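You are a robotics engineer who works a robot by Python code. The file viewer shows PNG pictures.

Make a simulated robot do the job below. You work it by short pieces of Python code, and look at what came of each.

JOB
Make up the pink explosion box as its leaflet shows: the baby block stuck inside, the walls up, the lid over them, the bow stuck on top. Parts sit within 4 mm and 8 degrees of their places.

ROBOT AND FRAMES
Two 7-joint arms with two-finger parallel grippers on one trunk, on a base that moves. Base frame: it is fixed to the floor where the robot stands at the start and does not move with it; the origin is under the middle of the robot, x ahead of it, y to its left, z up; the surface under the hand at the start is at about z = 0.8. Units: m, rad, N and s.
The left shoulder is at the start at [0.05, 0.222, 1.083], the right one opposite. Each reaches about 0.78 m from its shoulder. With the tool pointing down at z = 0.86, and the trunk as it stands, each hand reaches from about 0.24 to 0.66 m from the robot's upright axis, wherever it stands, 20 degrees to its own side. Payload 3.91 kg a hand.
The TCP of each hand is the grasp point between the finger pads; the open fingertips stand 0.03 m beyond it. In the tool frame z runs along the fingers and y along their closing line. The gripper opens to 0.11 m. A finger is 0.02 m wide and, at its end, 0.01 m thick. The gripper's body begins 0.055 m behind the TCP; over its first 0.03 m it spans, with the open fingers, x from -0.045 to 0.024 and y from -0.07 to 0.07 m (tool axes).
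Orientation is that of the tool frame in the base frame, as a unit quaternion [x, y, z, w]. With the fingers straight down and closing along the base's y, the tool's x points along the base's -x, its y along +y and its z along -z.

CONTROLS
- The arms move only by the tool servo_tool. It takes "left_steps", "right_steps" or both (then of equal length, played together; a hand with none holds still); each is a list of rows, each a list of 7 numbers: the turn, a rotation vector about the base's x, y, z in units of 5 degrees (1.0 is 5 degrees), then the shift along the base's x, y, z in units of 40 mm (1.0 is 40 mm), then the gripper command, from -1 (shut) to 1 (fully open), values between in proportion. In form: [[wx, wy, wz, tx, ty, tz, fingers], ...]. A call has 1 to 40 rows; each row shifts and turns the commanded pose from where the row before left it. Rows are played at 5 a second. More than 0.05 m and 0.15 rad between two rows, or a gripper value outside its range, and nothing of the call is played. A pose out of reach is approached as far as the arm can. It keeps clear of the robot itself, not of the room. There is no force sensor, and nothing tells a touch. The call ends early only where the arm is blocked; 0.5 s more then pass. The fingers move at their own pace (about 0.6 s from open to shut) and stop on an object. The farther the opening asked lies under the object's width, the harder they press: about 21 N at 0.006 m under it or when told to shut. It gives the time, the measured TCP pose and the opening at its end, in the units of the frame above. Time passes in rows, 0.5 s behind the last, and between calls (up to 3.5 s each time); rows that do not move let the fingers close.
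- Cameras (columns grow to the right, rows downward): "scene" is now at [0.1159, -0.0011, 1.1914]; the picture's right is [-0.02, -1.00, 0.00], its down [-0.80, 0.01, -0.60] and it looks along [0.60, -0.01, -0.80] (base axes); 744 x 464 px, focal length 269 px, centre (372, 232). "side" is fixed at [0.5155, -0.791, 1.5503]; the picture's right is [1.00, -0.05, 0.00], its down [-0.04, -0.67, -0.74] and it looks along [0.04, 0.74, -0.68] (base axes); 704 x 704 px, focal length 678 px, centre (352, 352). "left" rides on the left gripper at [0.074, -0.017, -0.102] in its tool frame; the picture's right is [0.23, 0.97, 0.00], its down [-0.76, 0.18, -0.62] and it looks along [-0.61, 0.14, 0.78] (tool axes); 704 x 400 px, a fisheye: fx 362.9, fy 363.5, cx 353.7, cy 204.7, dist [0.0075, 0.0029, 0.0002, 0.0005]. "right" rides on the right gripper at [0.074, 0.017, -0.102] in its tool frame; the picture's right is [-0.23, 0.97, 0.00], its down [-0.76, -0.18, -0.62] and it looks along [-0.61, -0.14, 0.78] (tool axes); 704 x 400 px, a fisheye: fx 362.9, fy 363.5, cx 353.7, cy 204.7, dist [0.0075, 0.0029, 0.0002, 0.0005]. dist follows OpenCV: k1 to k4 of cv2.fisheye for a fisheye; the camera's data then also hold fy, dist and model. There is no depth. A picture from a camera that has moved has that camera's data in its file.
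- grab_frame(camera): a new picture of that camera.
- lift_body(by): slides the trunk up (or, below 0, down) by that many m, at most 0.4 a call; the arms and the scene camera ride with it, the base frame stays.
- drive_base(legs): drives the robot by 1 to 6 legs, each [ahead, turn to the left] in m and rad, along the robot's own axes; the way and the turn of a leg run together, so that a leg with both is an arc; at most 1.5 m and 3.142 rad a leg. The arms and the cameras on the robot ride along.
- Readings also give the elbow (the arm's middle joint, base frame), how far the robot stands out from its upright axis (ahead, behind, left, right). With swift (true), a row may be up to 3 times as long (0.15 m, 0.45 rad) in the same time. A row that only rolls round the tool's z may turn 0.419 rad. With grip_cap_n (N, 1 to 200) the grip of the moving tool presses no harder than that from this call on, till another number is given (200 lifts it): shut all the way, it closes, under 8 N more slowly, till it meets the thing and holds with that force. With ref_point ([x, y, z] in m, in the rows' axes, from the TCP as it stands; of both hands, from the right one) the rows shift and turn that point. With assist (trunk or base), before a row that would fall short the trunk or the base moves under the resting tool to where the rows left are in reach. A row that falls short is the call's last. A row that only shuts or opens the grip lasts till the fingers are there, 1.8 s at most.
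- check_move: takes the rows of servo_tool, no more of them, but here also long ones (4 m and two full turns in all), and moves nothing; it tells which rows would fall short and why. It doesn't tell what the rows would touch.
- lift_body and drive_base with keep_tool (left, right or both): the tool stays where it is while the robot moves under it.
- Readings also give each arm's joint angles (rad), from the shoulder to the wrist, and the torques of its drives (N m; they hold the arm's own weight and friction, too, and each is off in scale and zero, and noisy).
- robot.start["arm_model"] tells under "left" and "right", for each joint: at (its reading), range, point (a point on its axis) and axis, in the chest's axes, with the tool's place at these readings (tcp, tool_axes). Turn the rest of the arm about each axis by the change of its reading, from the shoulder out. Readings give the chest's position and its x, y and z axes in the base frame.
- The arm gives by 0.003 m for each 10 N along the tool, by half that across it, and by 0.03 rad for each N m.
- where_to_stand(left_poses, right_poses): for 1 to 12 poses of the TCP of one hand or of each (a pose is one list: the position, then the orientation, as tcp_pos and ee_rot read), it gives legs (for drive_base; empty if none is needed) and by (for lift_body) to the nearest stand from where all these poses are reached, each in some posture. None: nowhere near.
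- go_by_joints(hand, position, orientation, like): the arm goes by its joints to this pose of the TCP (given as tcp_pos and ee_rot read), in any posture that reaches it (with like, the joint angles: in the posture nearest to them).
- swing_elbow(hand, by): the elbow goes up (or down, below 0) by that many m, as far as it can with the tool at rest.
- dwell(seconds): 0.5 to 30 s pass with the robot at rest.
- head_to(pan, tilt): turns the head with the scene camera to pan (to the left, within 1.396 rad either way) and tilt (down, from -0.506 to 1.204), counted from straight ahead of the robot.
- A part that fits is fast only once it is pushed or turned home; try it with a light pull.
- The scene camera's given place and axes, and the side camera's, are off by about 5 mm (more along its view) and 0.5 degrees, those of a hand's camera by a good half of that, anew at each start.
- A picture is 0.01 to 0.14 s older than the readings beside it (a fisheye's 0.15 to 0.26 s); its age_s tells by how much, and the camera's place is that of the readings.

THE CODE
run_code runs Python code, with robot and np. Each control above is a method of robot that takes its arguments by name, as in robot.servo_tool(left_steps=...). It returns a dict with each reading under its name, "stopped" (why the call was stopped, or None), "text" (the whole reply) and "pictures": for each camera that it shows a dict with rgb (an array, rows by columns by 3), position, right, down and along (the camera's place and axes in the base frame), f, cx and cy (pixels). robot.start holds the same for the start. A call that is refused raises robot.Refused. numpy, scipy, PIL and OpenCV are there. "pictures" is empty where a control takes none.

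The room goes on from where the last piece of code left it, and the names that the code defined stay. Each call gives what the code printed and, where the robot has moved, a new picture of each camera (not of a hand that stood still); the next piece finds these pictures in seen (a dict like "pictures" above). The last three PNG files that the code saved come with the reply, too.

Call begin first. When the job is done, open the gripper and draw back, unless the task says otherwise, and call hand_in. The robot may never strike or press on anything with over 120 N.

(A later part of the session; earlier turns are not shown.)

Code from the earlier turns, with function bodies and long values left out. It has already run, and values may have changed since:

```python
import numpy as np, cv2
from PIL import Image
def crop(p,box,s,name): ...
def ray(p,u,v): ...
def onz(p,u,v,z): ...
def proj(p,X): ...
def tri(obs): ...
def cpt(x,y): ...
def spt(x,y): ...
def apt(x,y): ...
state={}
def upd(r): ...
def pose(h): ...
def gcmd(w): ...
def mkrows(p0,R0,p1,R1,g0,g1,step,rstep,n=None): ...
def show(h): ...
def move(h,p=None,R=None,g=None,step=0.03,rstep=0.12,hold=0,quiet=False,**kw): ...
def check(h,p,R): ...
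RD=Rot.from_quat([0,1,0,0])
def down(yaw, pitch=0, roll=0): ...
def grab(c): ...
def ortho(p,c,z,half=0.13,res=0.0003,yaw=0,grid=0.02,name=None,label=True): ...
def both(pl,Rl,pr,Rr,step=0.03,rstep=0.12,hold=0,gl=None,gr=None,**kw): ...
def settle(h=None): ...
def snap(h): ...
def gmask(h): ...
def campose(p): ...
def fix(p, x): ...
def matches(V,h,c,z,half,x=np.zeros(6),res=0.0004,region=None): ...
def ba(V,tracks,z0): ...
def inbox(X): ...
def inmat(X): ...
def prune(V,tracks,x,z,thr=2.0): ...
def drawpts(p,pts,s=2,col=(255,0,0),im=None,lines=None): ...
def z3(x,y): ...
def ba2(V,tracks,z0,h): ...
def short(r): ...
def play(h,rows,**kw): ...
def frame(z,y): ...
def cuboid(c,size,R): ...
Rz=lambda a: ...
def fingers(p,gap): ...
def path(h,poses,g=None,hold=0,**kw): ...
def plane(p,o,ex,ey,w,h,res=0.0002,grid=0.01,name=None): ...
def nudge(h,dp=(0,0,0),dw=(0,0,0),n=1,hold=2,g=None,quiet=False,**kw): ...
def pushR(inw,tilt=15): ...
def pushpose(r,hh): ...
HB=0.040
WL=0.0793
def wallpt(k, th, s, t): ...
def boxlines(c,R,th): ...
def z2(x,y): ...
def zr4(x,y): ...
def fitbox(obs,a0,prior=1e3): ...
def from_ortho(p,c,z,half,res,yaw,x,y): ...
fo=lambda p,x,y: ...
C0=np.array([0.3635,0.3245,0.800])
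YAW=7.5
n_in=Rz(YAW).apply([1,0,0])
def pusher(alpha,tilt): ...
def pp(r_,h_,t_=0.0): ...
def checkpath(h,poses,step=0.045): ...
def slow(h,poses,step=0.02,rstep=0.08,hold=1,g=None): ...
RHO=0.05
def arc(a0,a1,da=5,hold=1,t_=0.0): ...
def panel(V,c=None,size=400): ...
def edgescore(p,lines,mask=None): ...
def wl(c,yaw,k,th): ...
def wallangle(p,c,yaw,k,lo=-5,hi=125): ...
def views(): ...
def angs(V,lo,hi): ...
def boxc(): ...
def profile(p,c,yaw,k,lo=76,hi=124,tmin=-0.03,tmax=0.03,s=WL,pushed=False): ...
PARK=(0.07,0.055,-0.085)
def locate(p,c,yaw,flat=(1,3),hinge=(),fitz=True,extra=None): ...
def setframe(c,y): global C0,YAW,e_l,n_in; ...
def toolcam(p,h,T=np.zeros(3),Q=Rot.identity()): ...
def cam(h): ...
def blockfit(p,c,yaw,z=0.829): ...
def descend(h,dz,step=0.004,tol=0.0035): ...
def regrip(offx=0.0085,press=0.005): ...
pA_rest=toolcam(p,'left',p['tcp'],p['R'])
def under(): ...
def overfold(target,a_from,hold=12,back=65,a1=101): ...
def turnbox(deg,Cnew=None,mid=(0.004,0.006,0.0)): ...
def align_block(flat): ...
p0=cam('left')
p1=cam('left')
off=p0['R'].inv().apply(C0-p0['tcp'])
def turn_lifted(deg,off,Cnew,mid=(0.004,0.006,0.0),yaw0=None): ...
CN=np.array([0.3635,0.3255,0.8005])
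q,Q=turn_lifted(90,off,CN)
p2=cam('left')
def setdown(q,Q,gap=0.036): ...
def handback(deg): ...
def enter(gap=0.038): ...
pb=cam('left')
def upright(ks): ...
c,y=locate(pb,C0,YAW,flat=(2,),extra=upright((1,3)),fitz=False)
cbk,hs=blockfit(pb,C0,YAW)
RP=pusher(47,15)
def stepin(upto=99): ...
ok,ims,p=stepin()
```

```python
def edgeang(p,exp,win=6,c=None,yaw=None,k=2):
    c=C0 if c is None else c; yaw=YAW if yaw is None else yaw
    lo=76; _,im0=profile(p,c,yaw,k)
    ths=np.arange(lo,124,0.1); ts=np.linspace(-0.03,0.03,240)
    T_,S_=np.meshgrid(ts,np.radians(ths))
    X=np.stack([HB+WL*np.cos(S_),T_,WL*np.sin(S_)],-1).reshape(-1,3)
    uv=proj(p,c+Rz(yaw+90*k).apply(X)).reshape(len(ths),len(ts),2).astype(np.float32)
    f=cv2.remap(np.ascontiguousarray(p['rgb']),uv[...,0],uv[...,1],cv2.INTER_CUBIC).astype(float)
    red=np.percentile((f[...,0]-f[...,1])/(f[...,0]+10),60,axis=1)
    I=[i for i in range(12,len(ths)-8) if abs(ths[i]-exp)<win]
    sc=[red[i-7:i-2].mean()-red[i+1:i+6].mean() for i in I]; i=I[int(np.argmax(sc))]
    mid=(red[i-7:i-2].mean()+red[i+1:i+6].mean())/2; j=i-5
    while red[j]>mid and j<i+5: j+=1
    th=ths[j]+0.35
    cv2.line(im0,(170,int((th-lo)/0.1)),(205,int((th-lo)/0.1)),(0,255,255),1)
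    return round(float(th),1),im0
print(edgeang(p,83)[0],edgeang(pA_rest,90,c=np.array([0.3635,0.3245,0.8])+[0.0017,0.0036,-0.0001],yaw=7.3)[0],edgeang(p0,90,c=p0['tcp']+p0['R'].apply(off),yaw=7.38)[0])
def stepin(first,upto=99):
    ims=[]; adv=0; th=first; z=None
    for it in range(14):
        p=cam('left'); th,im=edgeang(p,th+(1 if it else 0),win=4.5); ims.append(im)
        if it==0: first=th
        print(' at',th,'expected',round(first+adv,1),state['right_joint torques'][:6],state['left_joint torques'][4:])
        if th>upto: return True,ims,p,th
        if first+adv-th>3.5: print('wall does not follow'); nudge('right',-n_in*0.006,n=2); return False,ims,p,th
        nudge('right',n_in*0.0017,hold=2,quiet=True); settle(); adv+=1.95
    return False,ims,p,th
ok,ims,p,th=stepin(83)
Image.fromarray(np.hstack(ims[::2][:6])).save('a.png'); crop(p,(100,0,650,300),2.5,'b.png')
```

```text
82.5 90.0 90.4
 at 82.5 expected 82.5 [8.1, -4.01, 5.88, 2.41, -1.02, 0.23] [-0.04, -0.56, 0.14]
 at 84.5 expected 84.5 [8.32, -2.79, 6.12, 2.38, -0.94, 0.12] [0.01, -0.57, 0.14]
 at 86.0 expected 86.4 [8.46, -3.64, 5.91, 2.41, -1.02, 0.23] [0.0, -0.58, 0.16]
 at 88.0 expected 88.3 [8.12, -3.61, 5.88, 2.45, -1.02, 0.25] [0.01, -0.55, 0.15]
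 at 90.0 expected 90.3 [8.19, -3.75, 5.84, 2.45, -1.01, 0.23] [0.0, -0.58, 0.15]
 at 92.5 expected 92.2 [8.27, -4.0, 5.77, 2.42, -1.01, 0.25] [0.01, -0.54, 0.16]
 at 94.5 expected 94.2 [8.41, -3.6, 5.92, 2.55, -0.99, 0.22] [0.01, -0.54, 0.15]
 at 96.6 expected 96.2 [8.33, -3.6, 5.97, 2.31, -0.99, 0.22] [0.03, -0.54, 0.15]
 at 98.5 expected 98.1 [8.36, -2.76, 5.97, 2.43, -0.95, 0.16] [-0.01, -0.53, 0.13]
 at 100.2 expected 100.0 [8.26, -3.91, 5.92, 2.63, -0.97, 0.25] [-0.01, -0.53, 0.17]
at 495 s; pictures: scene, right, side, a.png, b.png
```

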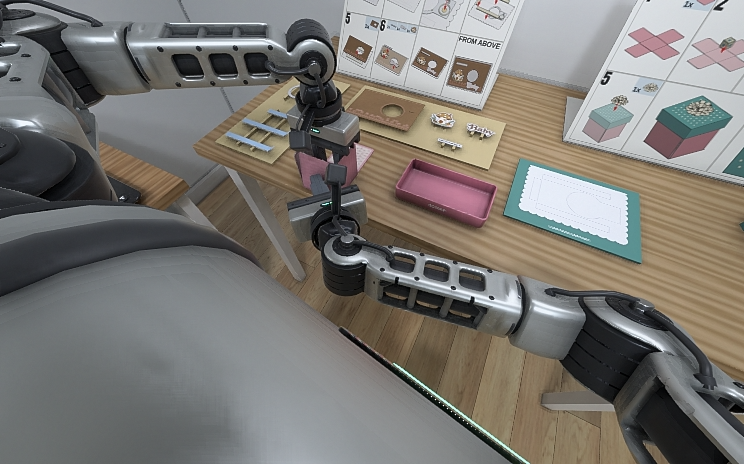

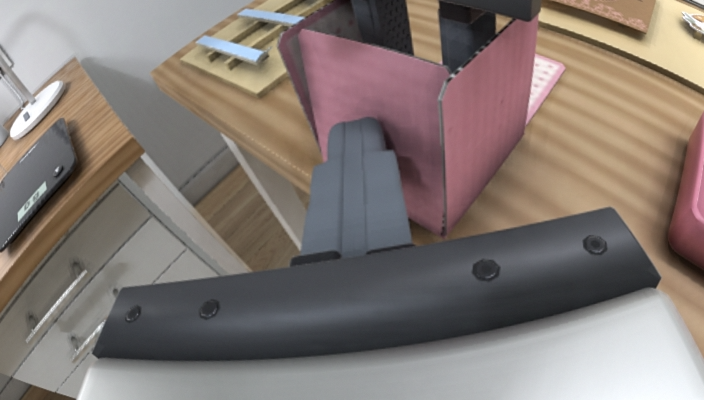

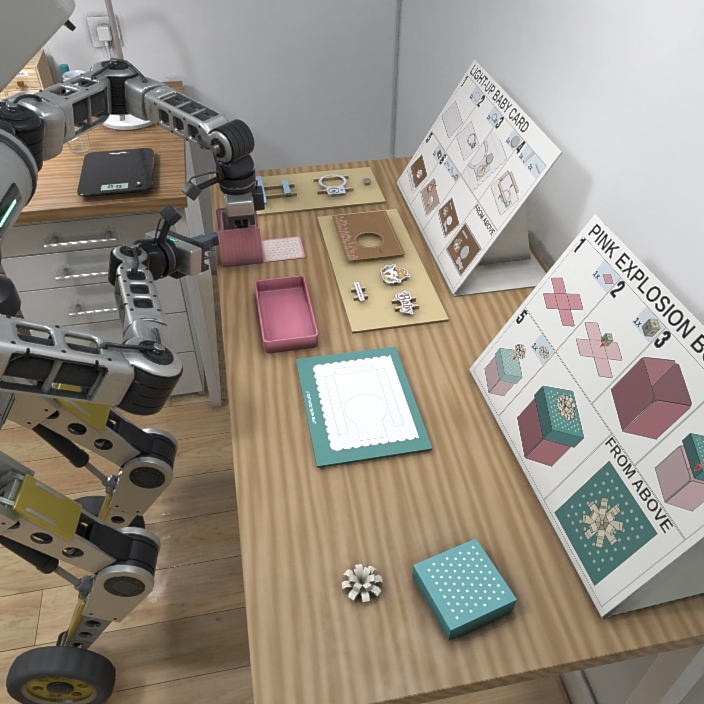

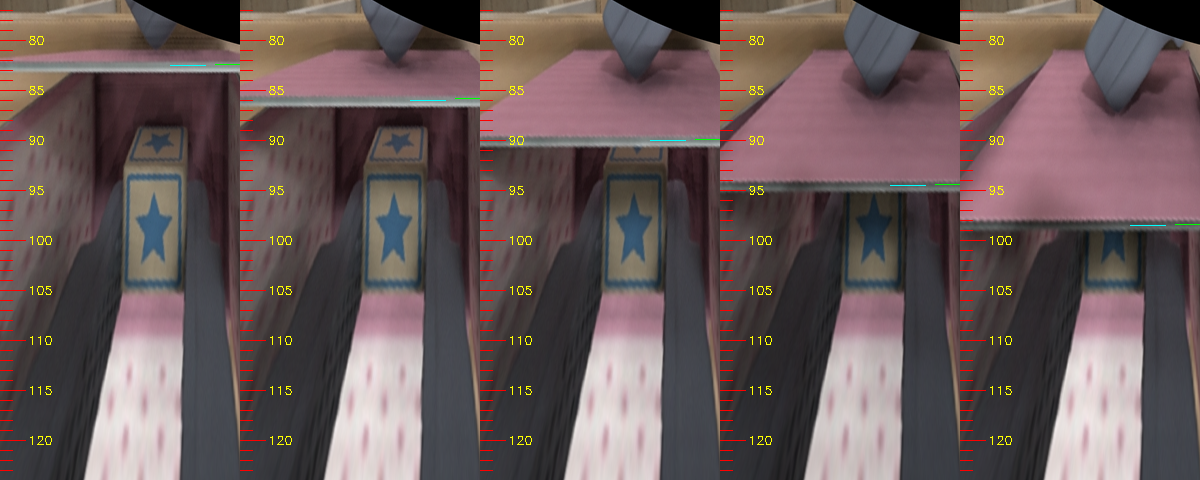

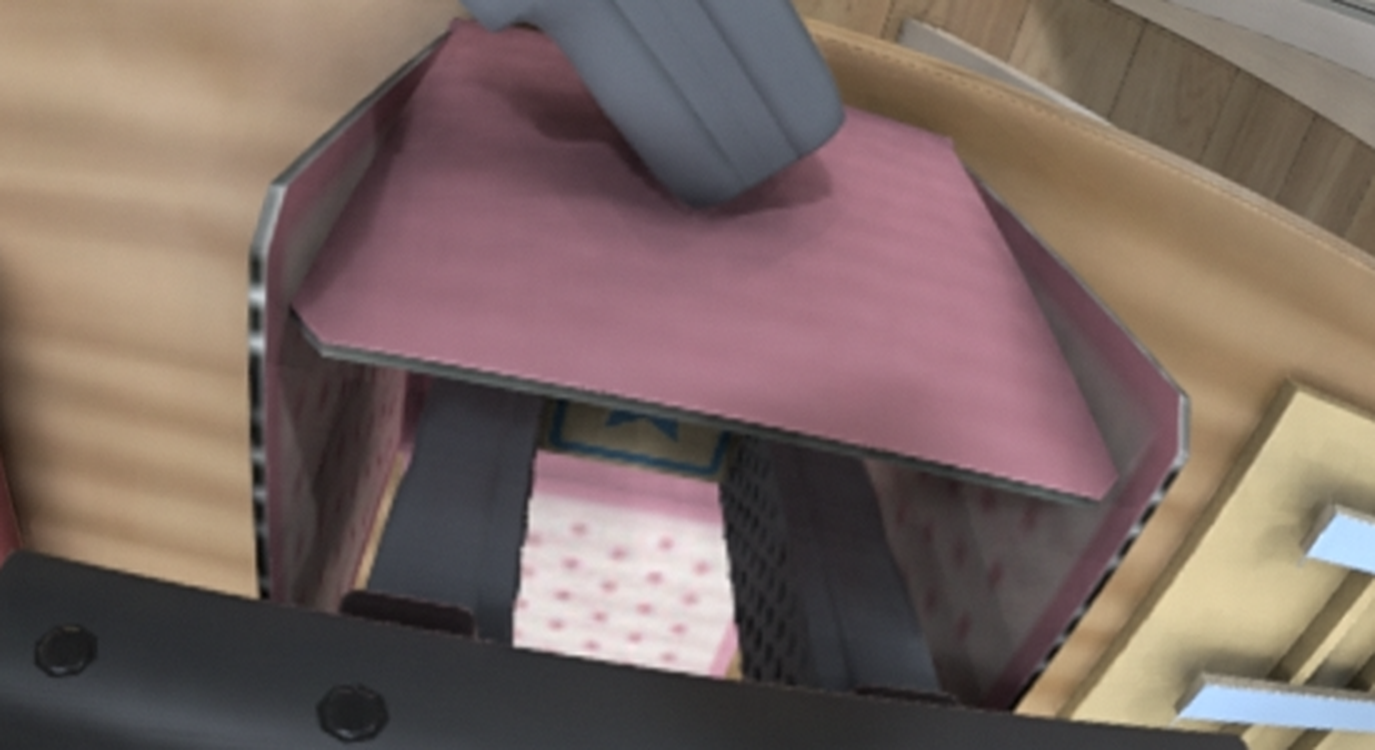

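```python
def finish(th,target,hold=30):
    ims=[]
    for it in range(10):
        e=target-th
        if e<0.4: break
        e=min(e*0.8,4); t=np.radians(th-3)
        nudge('right',(n_in*np.sin(t)+np.array([0,0,np.cos(t)]))*RHO*np.radians(e),n=2,hold=2,quiet=True); settle()
        th,im=edgeang(cam('left'),th+e,win=4); print(' at',th,state['right_joint torques'][:6])
    upd(robot.dwell(seconds=hold))
    th,im=edgeang(cam('left'),th,win=3); ims.append(im); print('held',th); show('left')
    arc(110,65,hold=2); settle()
    p=cam('left'); rest,im=edgeang(p,90,win=7); ims.append(im); print('rest',rest)
    return ims,p
ims,p=finish(th,116.0)
Image.fromarray(np.hstack(ims)).save('a.png'); crop(p,(100,0,650,300),2.5,'b.png')
```

```text
at 106.5 [8.4, -2.88, 5.73, 2.21, -0.96, 0.11]
 at 113.0 [8.64, -3.49, 5.94, 2.48, -0.99, 0.18]
 at 117.0 [8.45, -3.47, 5.89, 2.39, -0.91, 0.21]
held 117.0
left p [0.3709 0.324  0.8403] z [ 0.0021 -0.0019 -1.    ] y [-0.1317  0.9913 -0.0021] gap 0.029 stop None
  >> right joints allow a turn about the tool's z of: [1.047, -1.745]
right p [0.2779 0.2944 0.8433] z [ 0.5563  0.7902 -0.2571] y [ 0.8176 -0.5758 -0.0007] gap 0.0001 stop None
rest 91.2
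at 533 s; pictures: scene, right, side, a.png, b.png
```

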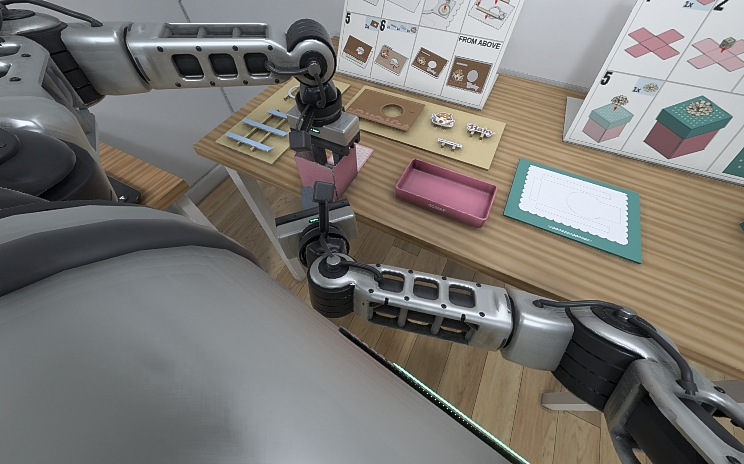

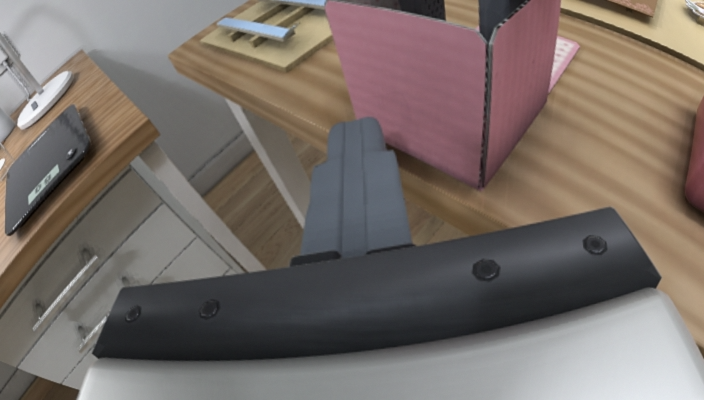

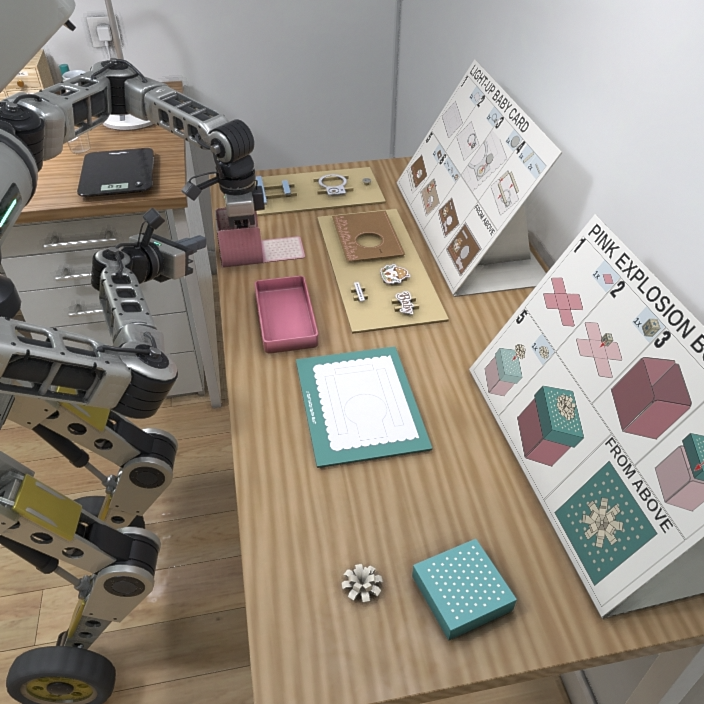

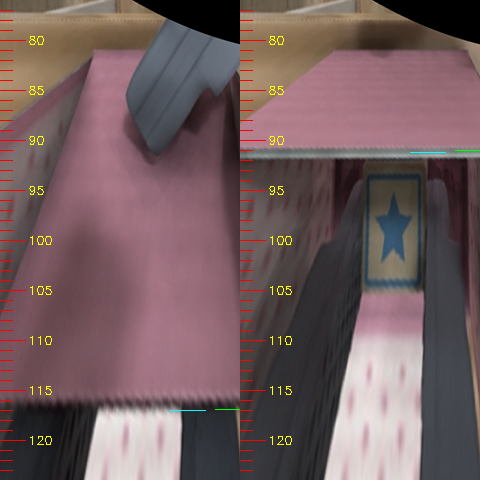

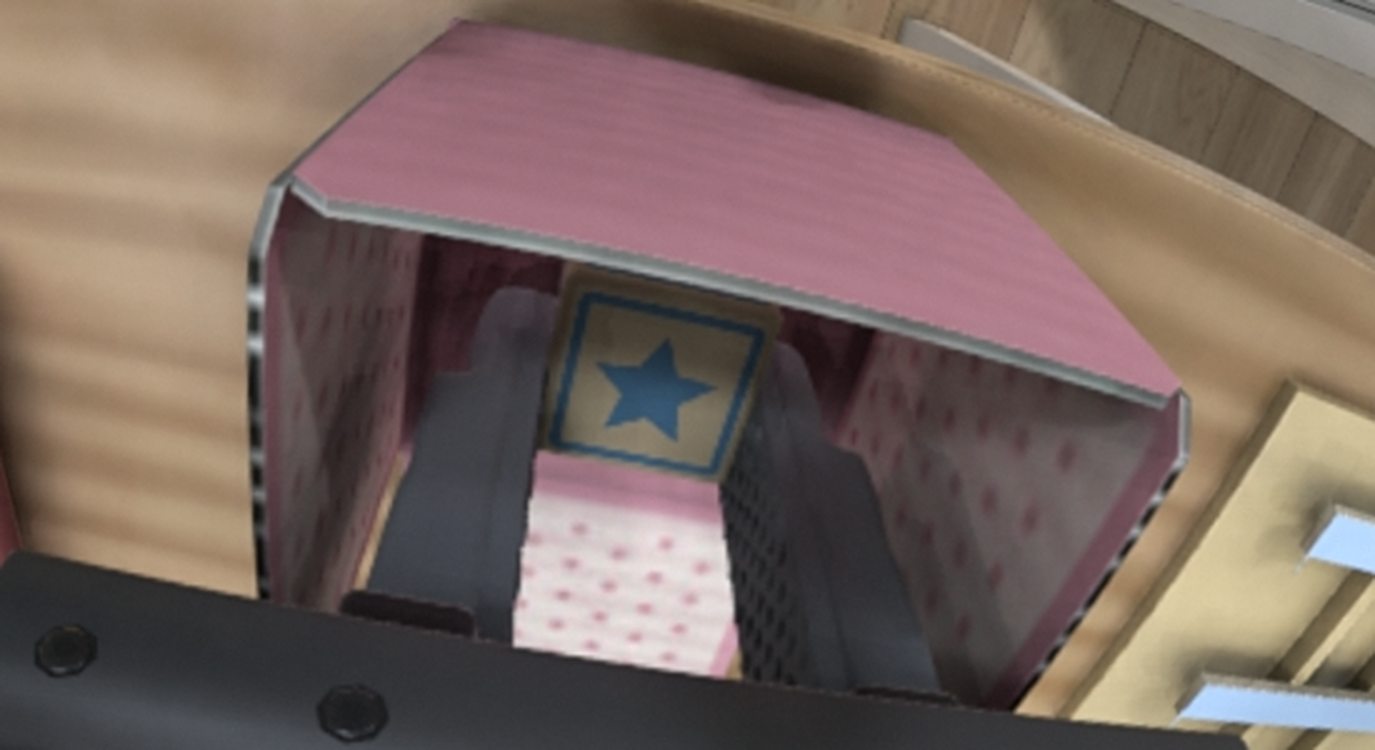

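```python
slow('right',[(pp(*PARK),RP)])
def lifttest(dz=0.015):
    p0=cam('left'); nudge('left',(0,0,dz),n=5,hold=2); settle(); p1=cam('left')
    m=np.zeros((400,704),bool); m[45:130,260:480]=True
    cc=np.corrcoef(p0['rgb'][...,1].astype(float)[m],p1['rgb'][...,1].astype(float)[m])[0,1]; print('same view of box',cc)
    Image.fromarray(np.vstack([p0['rgb'][:250],p1['rgb'][:250]])).save('b.png')
    return cc>0.9,p0['R'].inv().apply(C0-p0['tcp'])
ok,off=lifttest(); print(off)
if ok:
    q,Q=turn_lifted(180,off,CN)
    V=[cam('left'),cam('right'),grab('scene'),grab('side')]
    Image.fromarray(panel(V)).save('a.png')
```

```text
>> right joints allow a turn about the tool's z of: [1.571, -1.571]
right p [0.241  0.2042 0.8535] z [ 0.5603  0.788  -0.2551] y [ 0.8144 -0.5803 -0.0038] gap 0.0001 stop None
left p [0.3718 0.3252 0.8518] z [-0.0019 -0.0021 -1.    ] y [-0.1317  0.9913 -0.0019] gap 0.029 stop None
same view of box 0.4735797273915803
[0.0084 0.0007 0.0398]
at 536 s; pictures: scene, right, left, side, b.png
```

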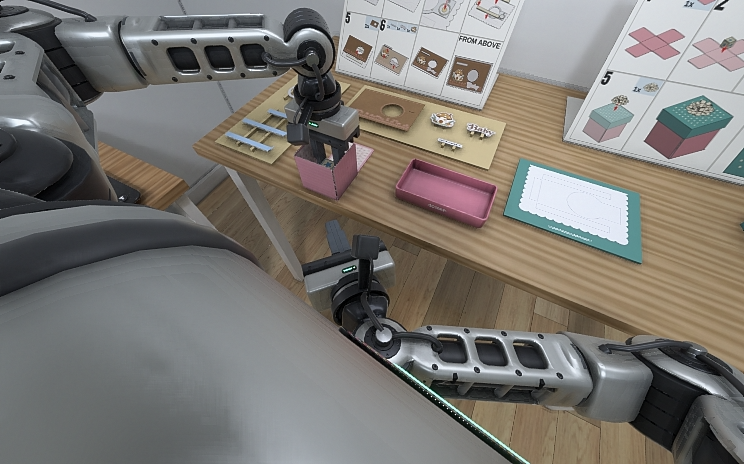

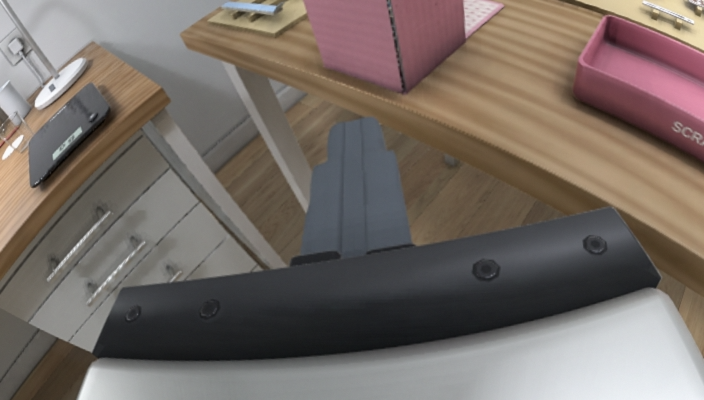

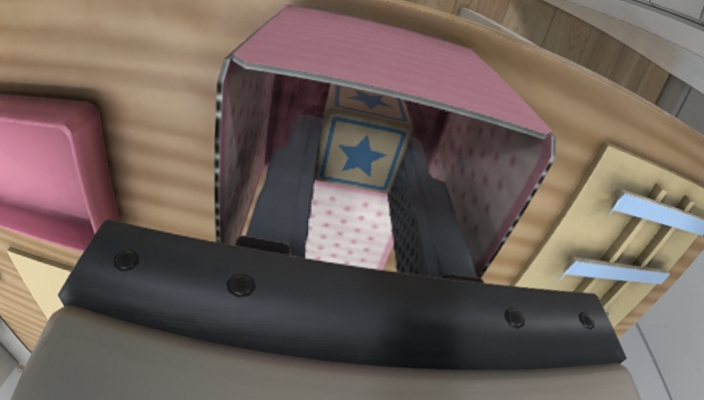

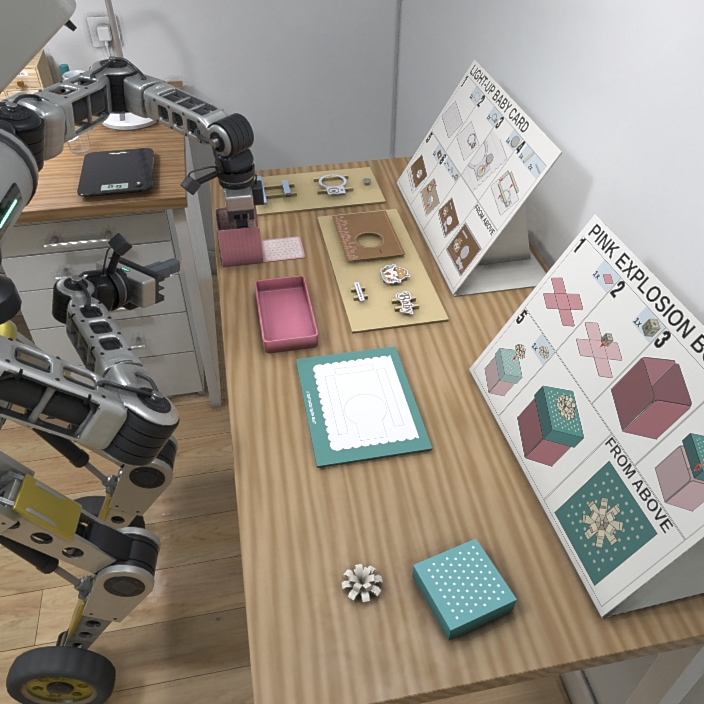

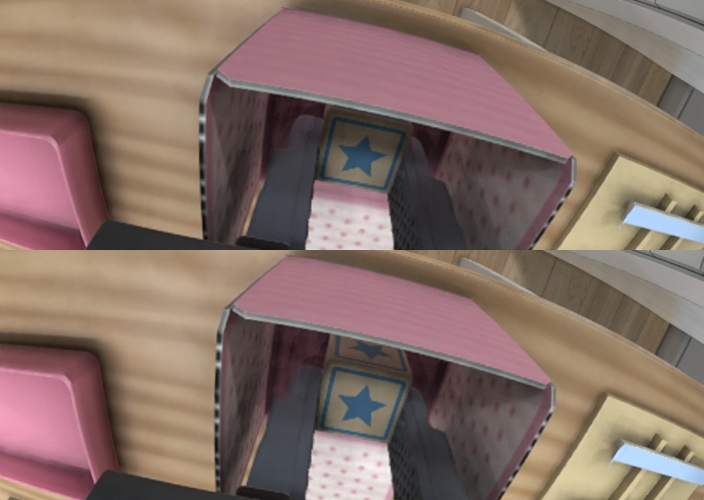

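```python
def box3(cc,yy): return wl(cc,yy,1,90.2)+wl(cc,yy,3,90.2)+wl(cc,yy,2,90.9)
def align3():
    pb=cam('left'); c,y=locate(pb,C0,YAW,flat=(),hinge=(2,),extra=box3,fitz=False)
    cbk,hs=blockfit(pb,C0,YAW,z=pb['tcp'][2]-0.0117); rel=Rz(-y).apply(c-cbk); print('box - block',rel[:2],hs,'yaw',y,'tool',(pb['R']*RD.inv()).as_euler('ZYX',degrees=True))
    return rel,c,y,pb
nudge('left',(0,0,-0.007),n=2,hold=2); settle()
rel,c,y,pb=align3()
nudge('left',Rz(y).apply([rel[0],rel[1],0]),hold=2); settle()
rel,c,y,pb=align3()
Image.fromarray(drawpts(pb,[],2,lines=box3(c,y))[:600]).save('a.png')
```

```text
left p [0.3716 0.3256 0.8441] z [-0.0019 -0.0021 -1.    ] y [-0.1317  0.9913 -0.0019] gap 0.029 stop None
locate [0.9924 1.5977 0.3641 0.3391]
box - block [-0.0008  0.0003] 122 yaw 8.002397265821937 tool [ 7.5671  0.1219 -0.1068]
left p [0.3707 0.3259 0.8443] z [-0.0019 -0.0021 -1.    ] y [-0.1317  0.9913 -0.0019] gap 0.029 stop None
locate [0.5836 1.0336 0.522  0.0016]
box - block [-0.0004 -0.0008] 122 yaw 7.664900408281933 tool [ 7.5671  0.1219 -0.1068]
at 539 s; pictures: scene, left, side, a.png
```

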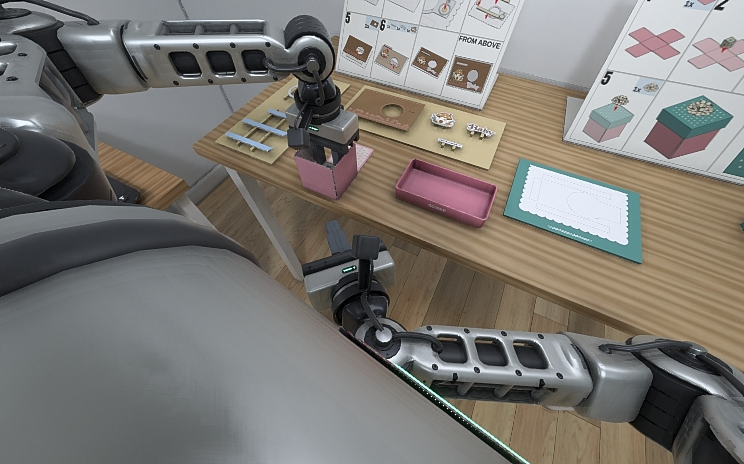

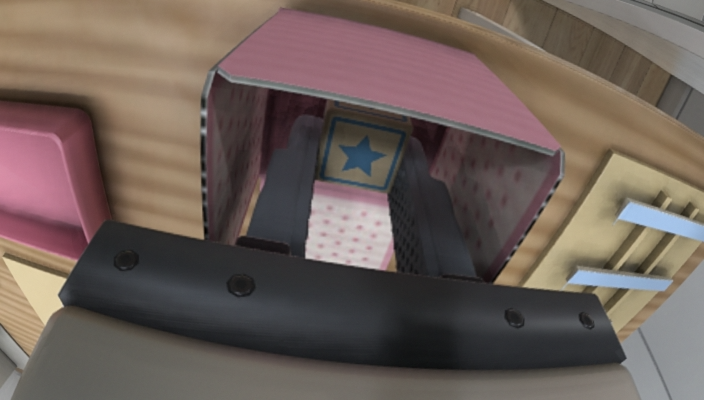

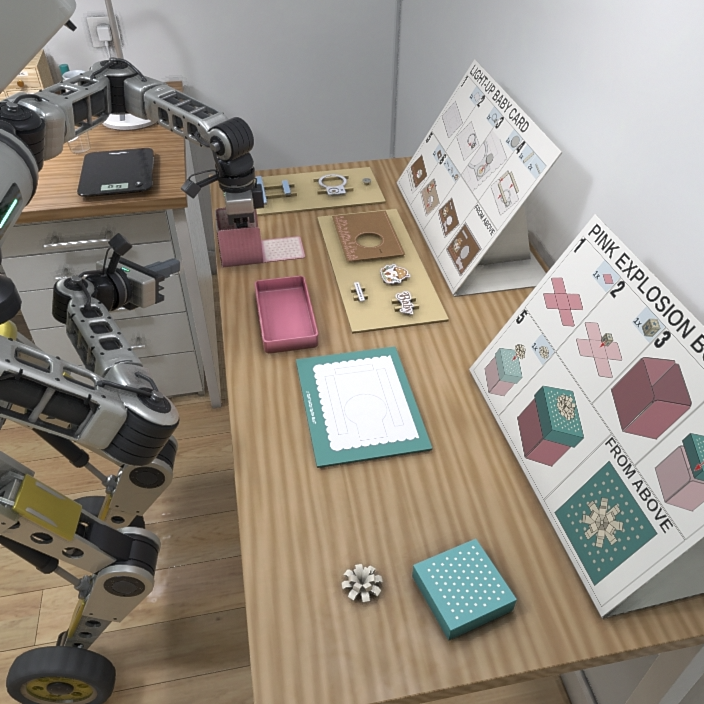

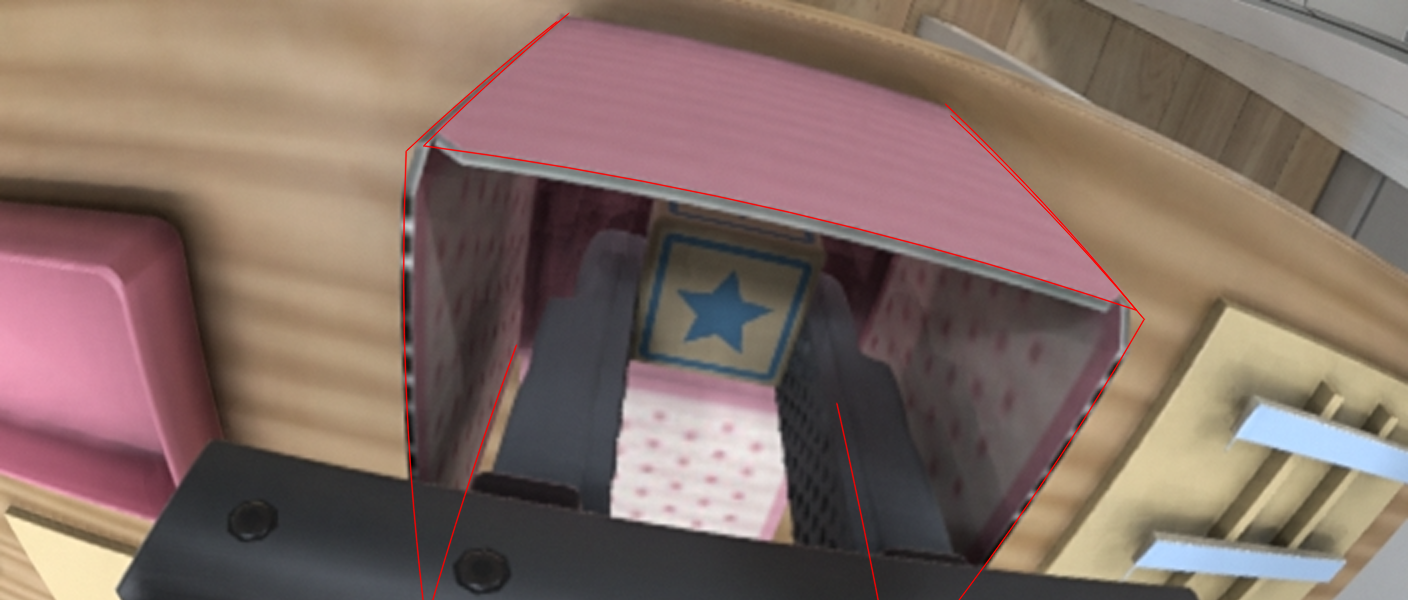

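```python
nudge('left',Rz(y).apply([-0.0002,-0.0005,0]),hold=1)
for i in range(6):
    nudge('left',(0,0,-0.002),hold=2); print(state['left_joint torques'])
upd(robot.dwell(seconds=5)); rel,c,y,pb=align3(); setframe(c,y)
p0=cam('left'); off=p0['R'].inv().apply(C0-p0['tcp']); print(off)
nudge('left',(0,0,0.010),n=10,hold=1); print(state['left_joint torques'])
nudge('left',(0,0,0.008),n=4,hold=2); settle(); p1=cam('left')
m=np.zeros((400,704),bool); m[45:130,260:480]=True
print(np.corrcoef(p0['rgb'][...,1].astype(float)[m],p1['rgb'][...,1].astype(float)[m])[0,1])
Image.fromarray(np.vstack([p0['rgb'][:250],p1['rgb'][:250]])).save('b.png')
```

```text
left p [0.3711 0.3257 0.8431] z [-0.0019 -0.0021 -1.    ] y [-0.1317  0.9913 -0.0019] gap 0.029 stop None
left p [0.3712 0.3255 0.842 ] z [-0.0019 -0.0021 -1.    ] y [-0.1317  0.9913 -0.0019] gap 0.029 stop None
[7.01, 2.97, 5.62, -0.89, 0.21, -0.13, 0.14]
left p [0.3706 0.3248 0.8402] z [-0.0019 -0.0021 -1.    ] y [-0.1317  0.9913 -0.0019] gap 0.029 stop None
[6.93, 2.54, 5.16, -0.89, 0.23, -0.12, 0.12]
left p [0.3707 0.3248 0.8402] z [-0.0019 -0.0021 -1.    ] y [-0.1317  0.9913 -0.0019] gap 0.029 stop None
[6.18, 2.17, 4.39, -0.95, 0.13, -0.26, 0.14]
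left p [0.3707 0.3248 0.8402] z [-0.0019 -0.0021 -1.    ] y [-0.1317  0.9913 -0.0019] gap 0.029 stop None
[4.88, 2.06, 3.28, -1.02, 0.06, -0.41, 0.16]
left p [0.3707 0.3248 0.8402] z [-0.0019 -0.0021 -1.    ] y [-0.1317  0.9913 -0.0019] gap 0.029 stop None
[3.71, 1.82, 2.34, -1.5, -0.02, -0.66, 0.19]
left p [0.3704 0.3254 0.8386] z [ 0.0041 -0.0017 -1.    ] y [-0.1297  0.9915 -0.0023] gap 0.0289 stop None
[2.8, 1.28, 2.03, -1.79, -0.03, -0.8, 0.15]
locate [ 1.5658  1.0712  0.2464 -0.1532]
box - block [ 0.0003 -0.0005] 122 yaw 7.510124401665027 tool [ 7.4531 -0.2212 -0.1292]
[0.0065 0.0001 0.038 ]
left p [0.3701 0.3258 0.842 ] z [-0.0019 -0.0021 -1.    ] y [-0.1317  0.9913 -0.0019] gap 0.0292 stop None
[7.99, 3.14, 5.87, -0.69, 0.21, -0.05, 0.15]
left p [0.3712 0.3252 0.8503] z [-0.0019 -0.0021 -1.    ] y [-0.1317  0.9913 -0.0019] gap 0.0292 stop None
0.9046768282834815
at 553 s; pictures: scene, left, side, b.png
```

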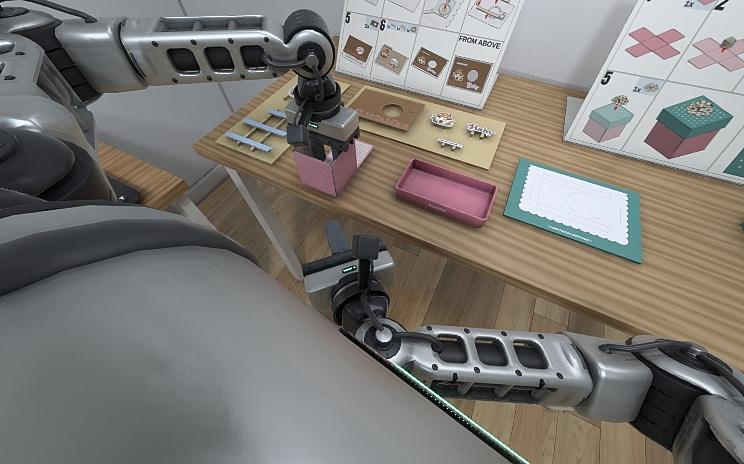

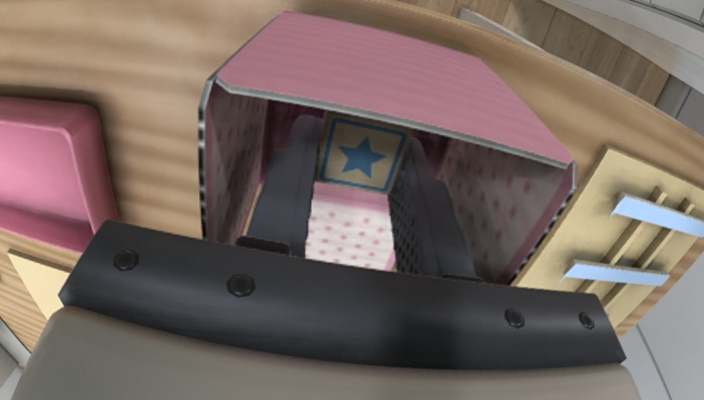

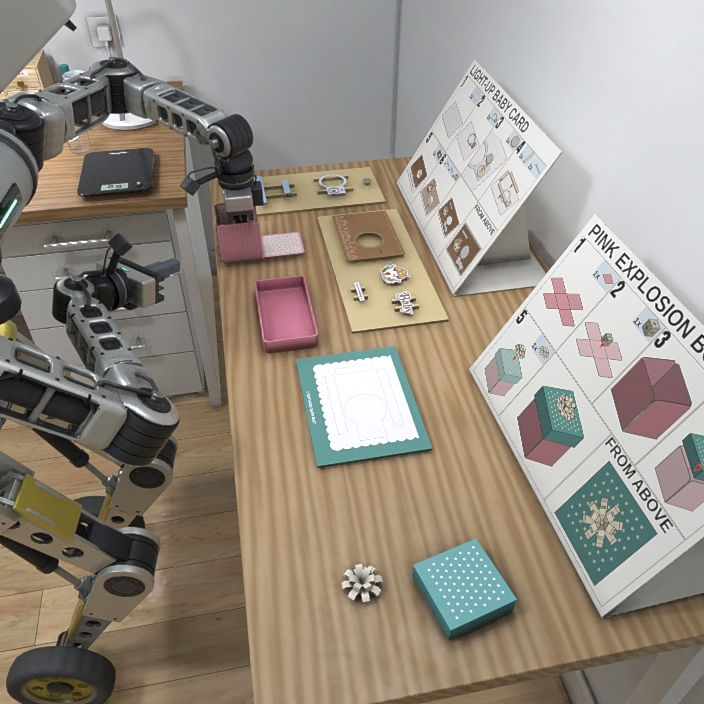

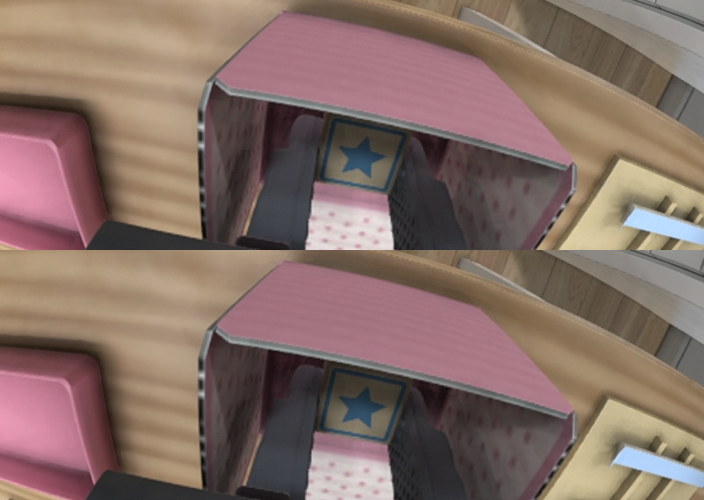

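```python
q,Q=turn_lifted(180,off,CN); print(q)
zs=[]
T,_=pose('left')
nudge('left',np.r_[(q-T)[:2],0.8425-T[2]],n=4,hold=3); settle(); print(state['left_joint torques'])
p2=cam('left')
for i in range(4):
    z=pose('left')[0][2]
    if z<0.8402: break
    nudge('left',(0,0,-0.001),hold=3); print(state['left_joint torques'])
p3=cam('left')
nudge('left',g=gcmd(0.037),hold=3); settle()
p4=cam('left')
Image.fromarray(np.vstack([x['rgb'][:250] for x in (p1,p3,p4)])).save('b.png')
```

```text
>> left joints allow a turn about the tool's z of: [3.491, -2.269]
  >> left joints allow a turn about the tool's z of: [3.84, -2.094]
left p [0.3577 0.3255 0.8466] z [-0.0059 -0.0024 -1.    ] y [ 0.1277 -0.9918  0.0016] gap 0.0292 stop None
[0.3571 0.3247 0.8485]
left p [0.3566 0.3242 0.843 ] z [-0.0059 -0.0024 -1.    ] y [ 0.1277 -0.9918  0.0016] gap 0.0292 stop None
[7.04, 3.46, 5.57, -0.67, 0.17, -0.11, 0.14]
left p [0.3561 0.3238 0.8435] z [-0.0059 -0.0024 -1.    ] y [ 0.1277 -0.9918  0.0016] gap 0.0292 stop None
[6.69, 3.43, 5.45, -0.56, 0.14, -0.11, 0.15]
left p [0.3561 0.3238 0.8436] z [-0.0059 -0.0024 -1.    ] y [ 0.1277 -0.9918  0.0016] gap 0.0292 stop None
[7.16, 3.11, 5.43, -0.92, 0.15, -0.07, 0.12]
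left p [0.3556 0.3243 0.8411] z [-0.0059 -0.0024 -1.    ] y [ 0.1277 -0.9918  0.0016] gap 0.0292 stop None
[6.98, 2.73, 5.74, -0.79, 0.19, -0.11, 0.13]
left p [0.3551 0.3239 0.839 ] z [-0.0059 -0.0024 -1.    ] y [ 0.1277 -0.9918  0.0016] gap 0.0292 stop None
[6.75, 2.85, 5.28, -0.97, 0.18, -0.12, 0.15]
left p [0.3551 0.3239 0.839 ] z [-0.0059 -0.0024 -1.    ] y [ 0.1277 -0.9918  0.0016] gap 0.0369 stop None
at 570 s; pictures: scene, left, side, b.png
```

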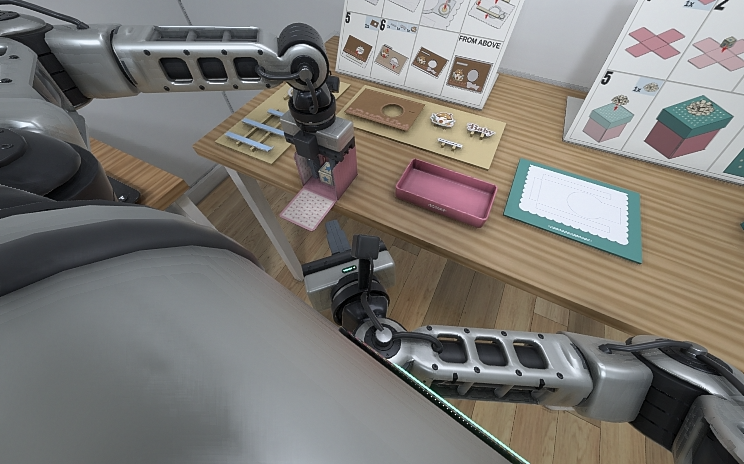

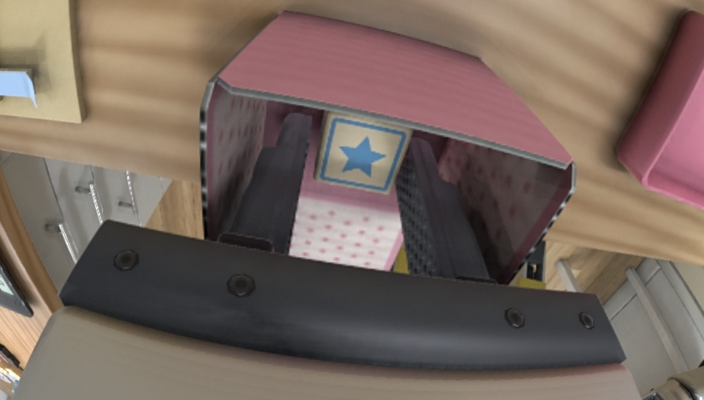

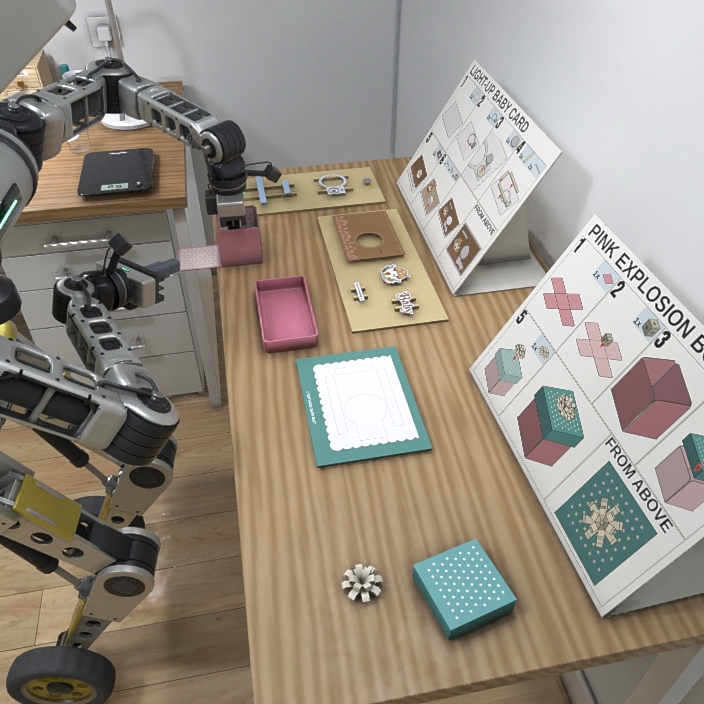

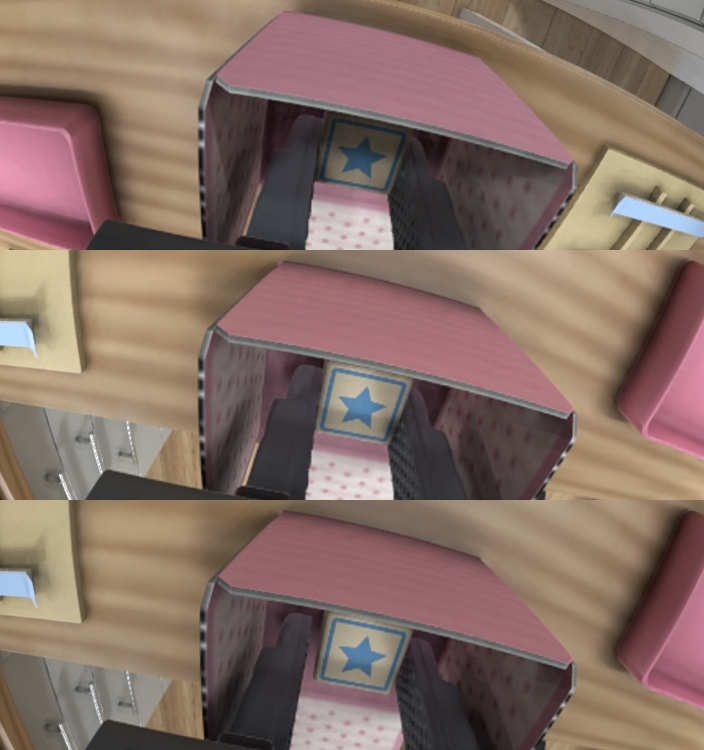

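```python
nudge('left',(0,0,0.087),n=12,hold=0)
setframe(CN,YAW); handback(180)
ok=enter(0.038)
def centre(offx):
    for it in range(3):
        pb=cam('left'); cbk,hs=blockfit(pb,C0,YAW); rel=Rz(-YAW).apply(cbk+n_in*offx-pb['tcp']); print('rel',rel,hs)
        if np.hypot(*rel[:2])<0.0009: break
        nudge('left',Rz(YAW).apply([rel[0],rel[1],0]),n=1,hold=2,quiet=True); settle()
    return np.hypot(*rel[:2])<0.0015
ok=ok and centre(0.010) and descend('left',pose('left')[0][2]-0.838)
settle(); pb=cam('left')
c,y=locate(pb,C0,YAW,flat=(2,),extra=upright((1,3)),fitz=False); print(c,y)
cbk,hs=blockfit(pb,C0,YAW); print('block-box',Rz(-y).apply(cbk-c),'tcp-box',Rz(-y).apply(pb['tcp']-c))
Image.fromarray(drawpts(pb,[],2,lines=boxlines(c,Rz(y),np.radians([91,90.2,0,90.2])))[:600]).save('b.png')
```

```text
left p [0.3556 0.324  0.9282] z [-0.0059 -0.0024 -1.    ] y [ 0.1277 -0.9918  0.0016] gap 0.0369 stop None
  >> left joints allow a turn about the tool's z of: [0.698, -5.236]
left p [0.3717 0.3265 0.927 ] z [-0.0039 -0.0023 -1.    ] y [-0.1297  0.9915 -0.0017] gap 0.0369 stop None
rel high [ 0.0021 -0.     -0.098 ] 120
left p [0.3751 0.3275 0.8661] z [-0.0081  0.0015 -1.    ] y [-0.1317  0.9913  0.0025] gap 0.0381 stop None
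rel [ 0.0004  0.     -0.0373] 120
left p [0.3743 0.3255 0.8385] z [-0.006  -0.0004 -1.    ] y [-0.1317  0.9913  0.0004] gap 0.0381 stop None
locate [-0.9425 -3.0501  0.8784 -0.2076]
[0.3626 0.3224 0.8005] 7.302512722641688
block-box [0.0021 0.0015 0.0285] tcp-box [0.012  0.0014 0.0381]
at 591 s; pictures: scene, left, side, b.png
```

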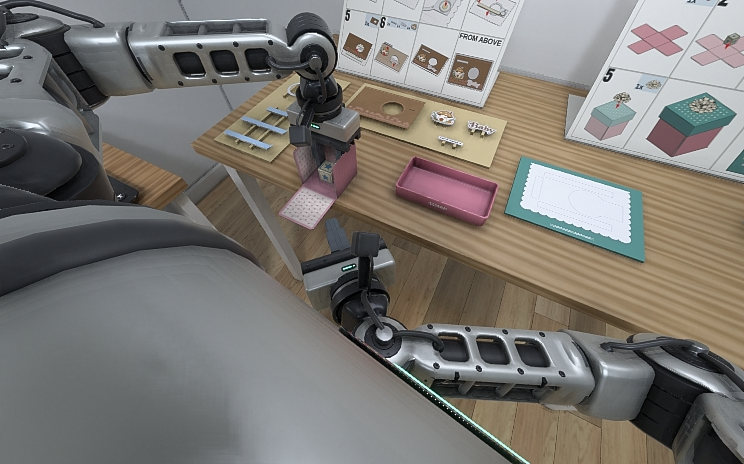

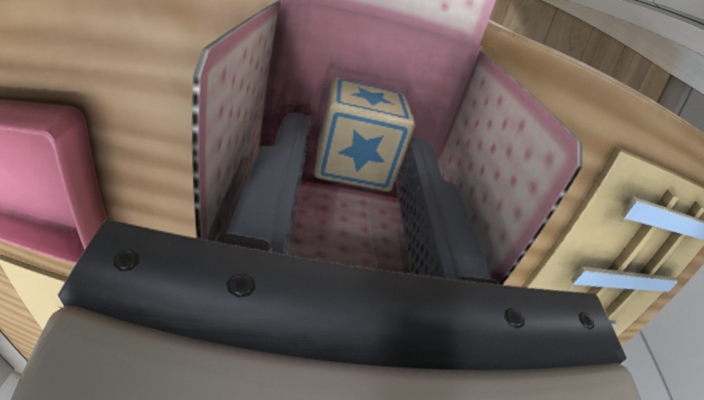

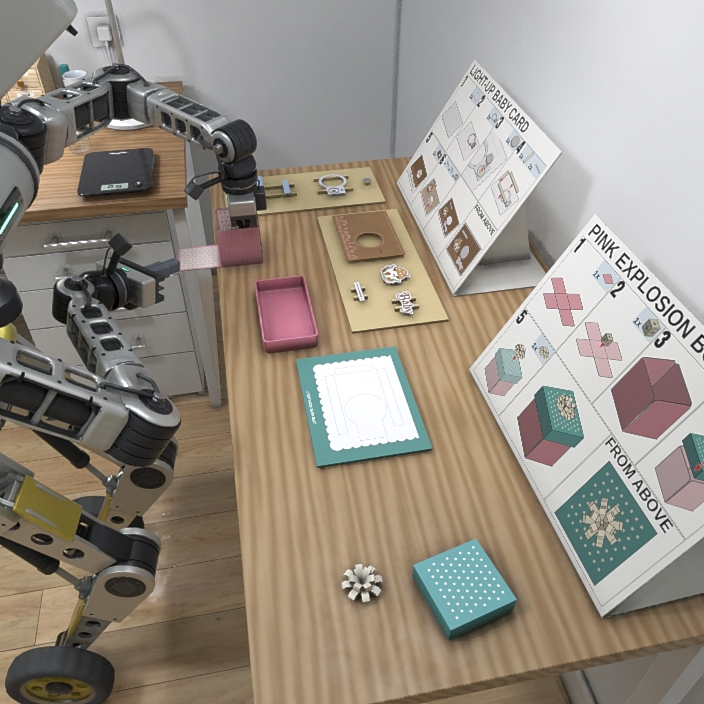

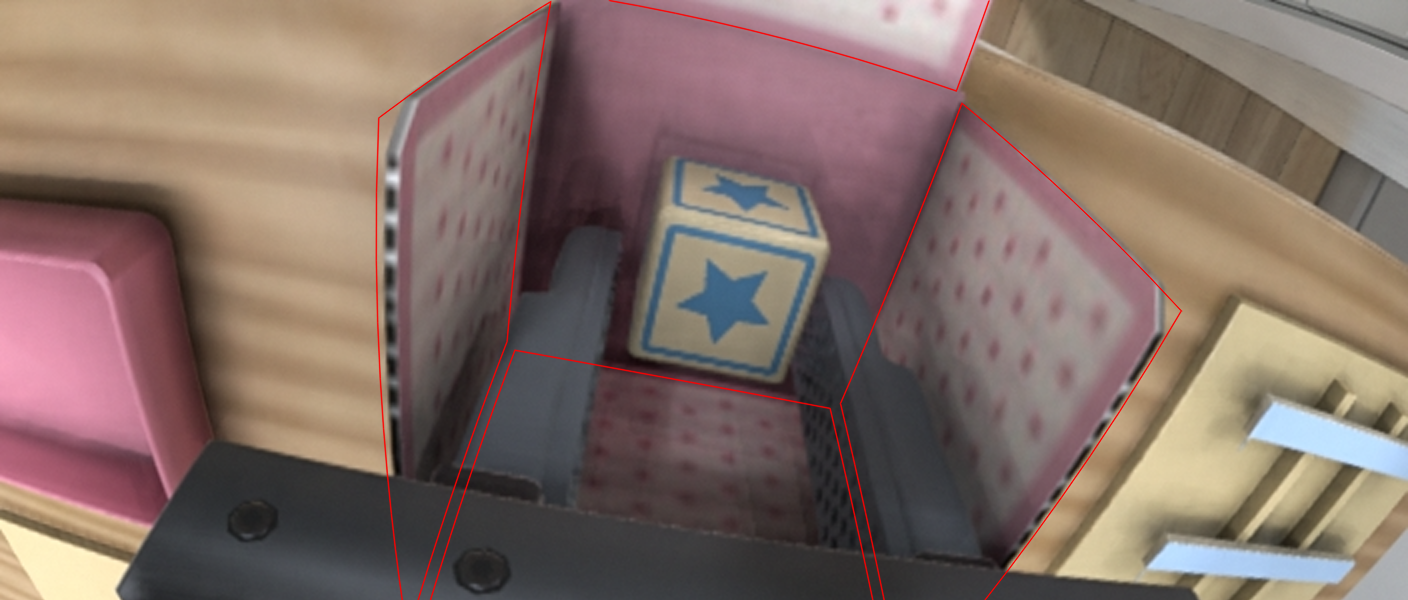

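```python
c,y=locate(pb,C0,YAW,flat=(2,),extra=upright((1,3)),fitz=True); print(c,y)
im=ortho(pb,c,c[2],yaw=y,half=0.05,res=0.0001,grid=0.01)
lab=cv2.cvtColor(im,cv2.COLOR_RGB2LAB); lab[...,0]=cv2.createCLAHE(4,(4,4)).apply(lab[...,0]); Image.fromarray(cv2.cvtColor(lab,cv2.COLOR_LAB2RGB)).save('a.png')
print(Rz(-y).apply(blockfit(pb,c,y,z=c[2]+0.0285)[0]-c))
```

```text
locate [-1.4714 -2.5375 -0.9084 -0.1625]
[0.362  0.323  0.7996] 7.347599877349359
[0.003  0.0011 0.0285]
at 591 s; pictures: a.png
```

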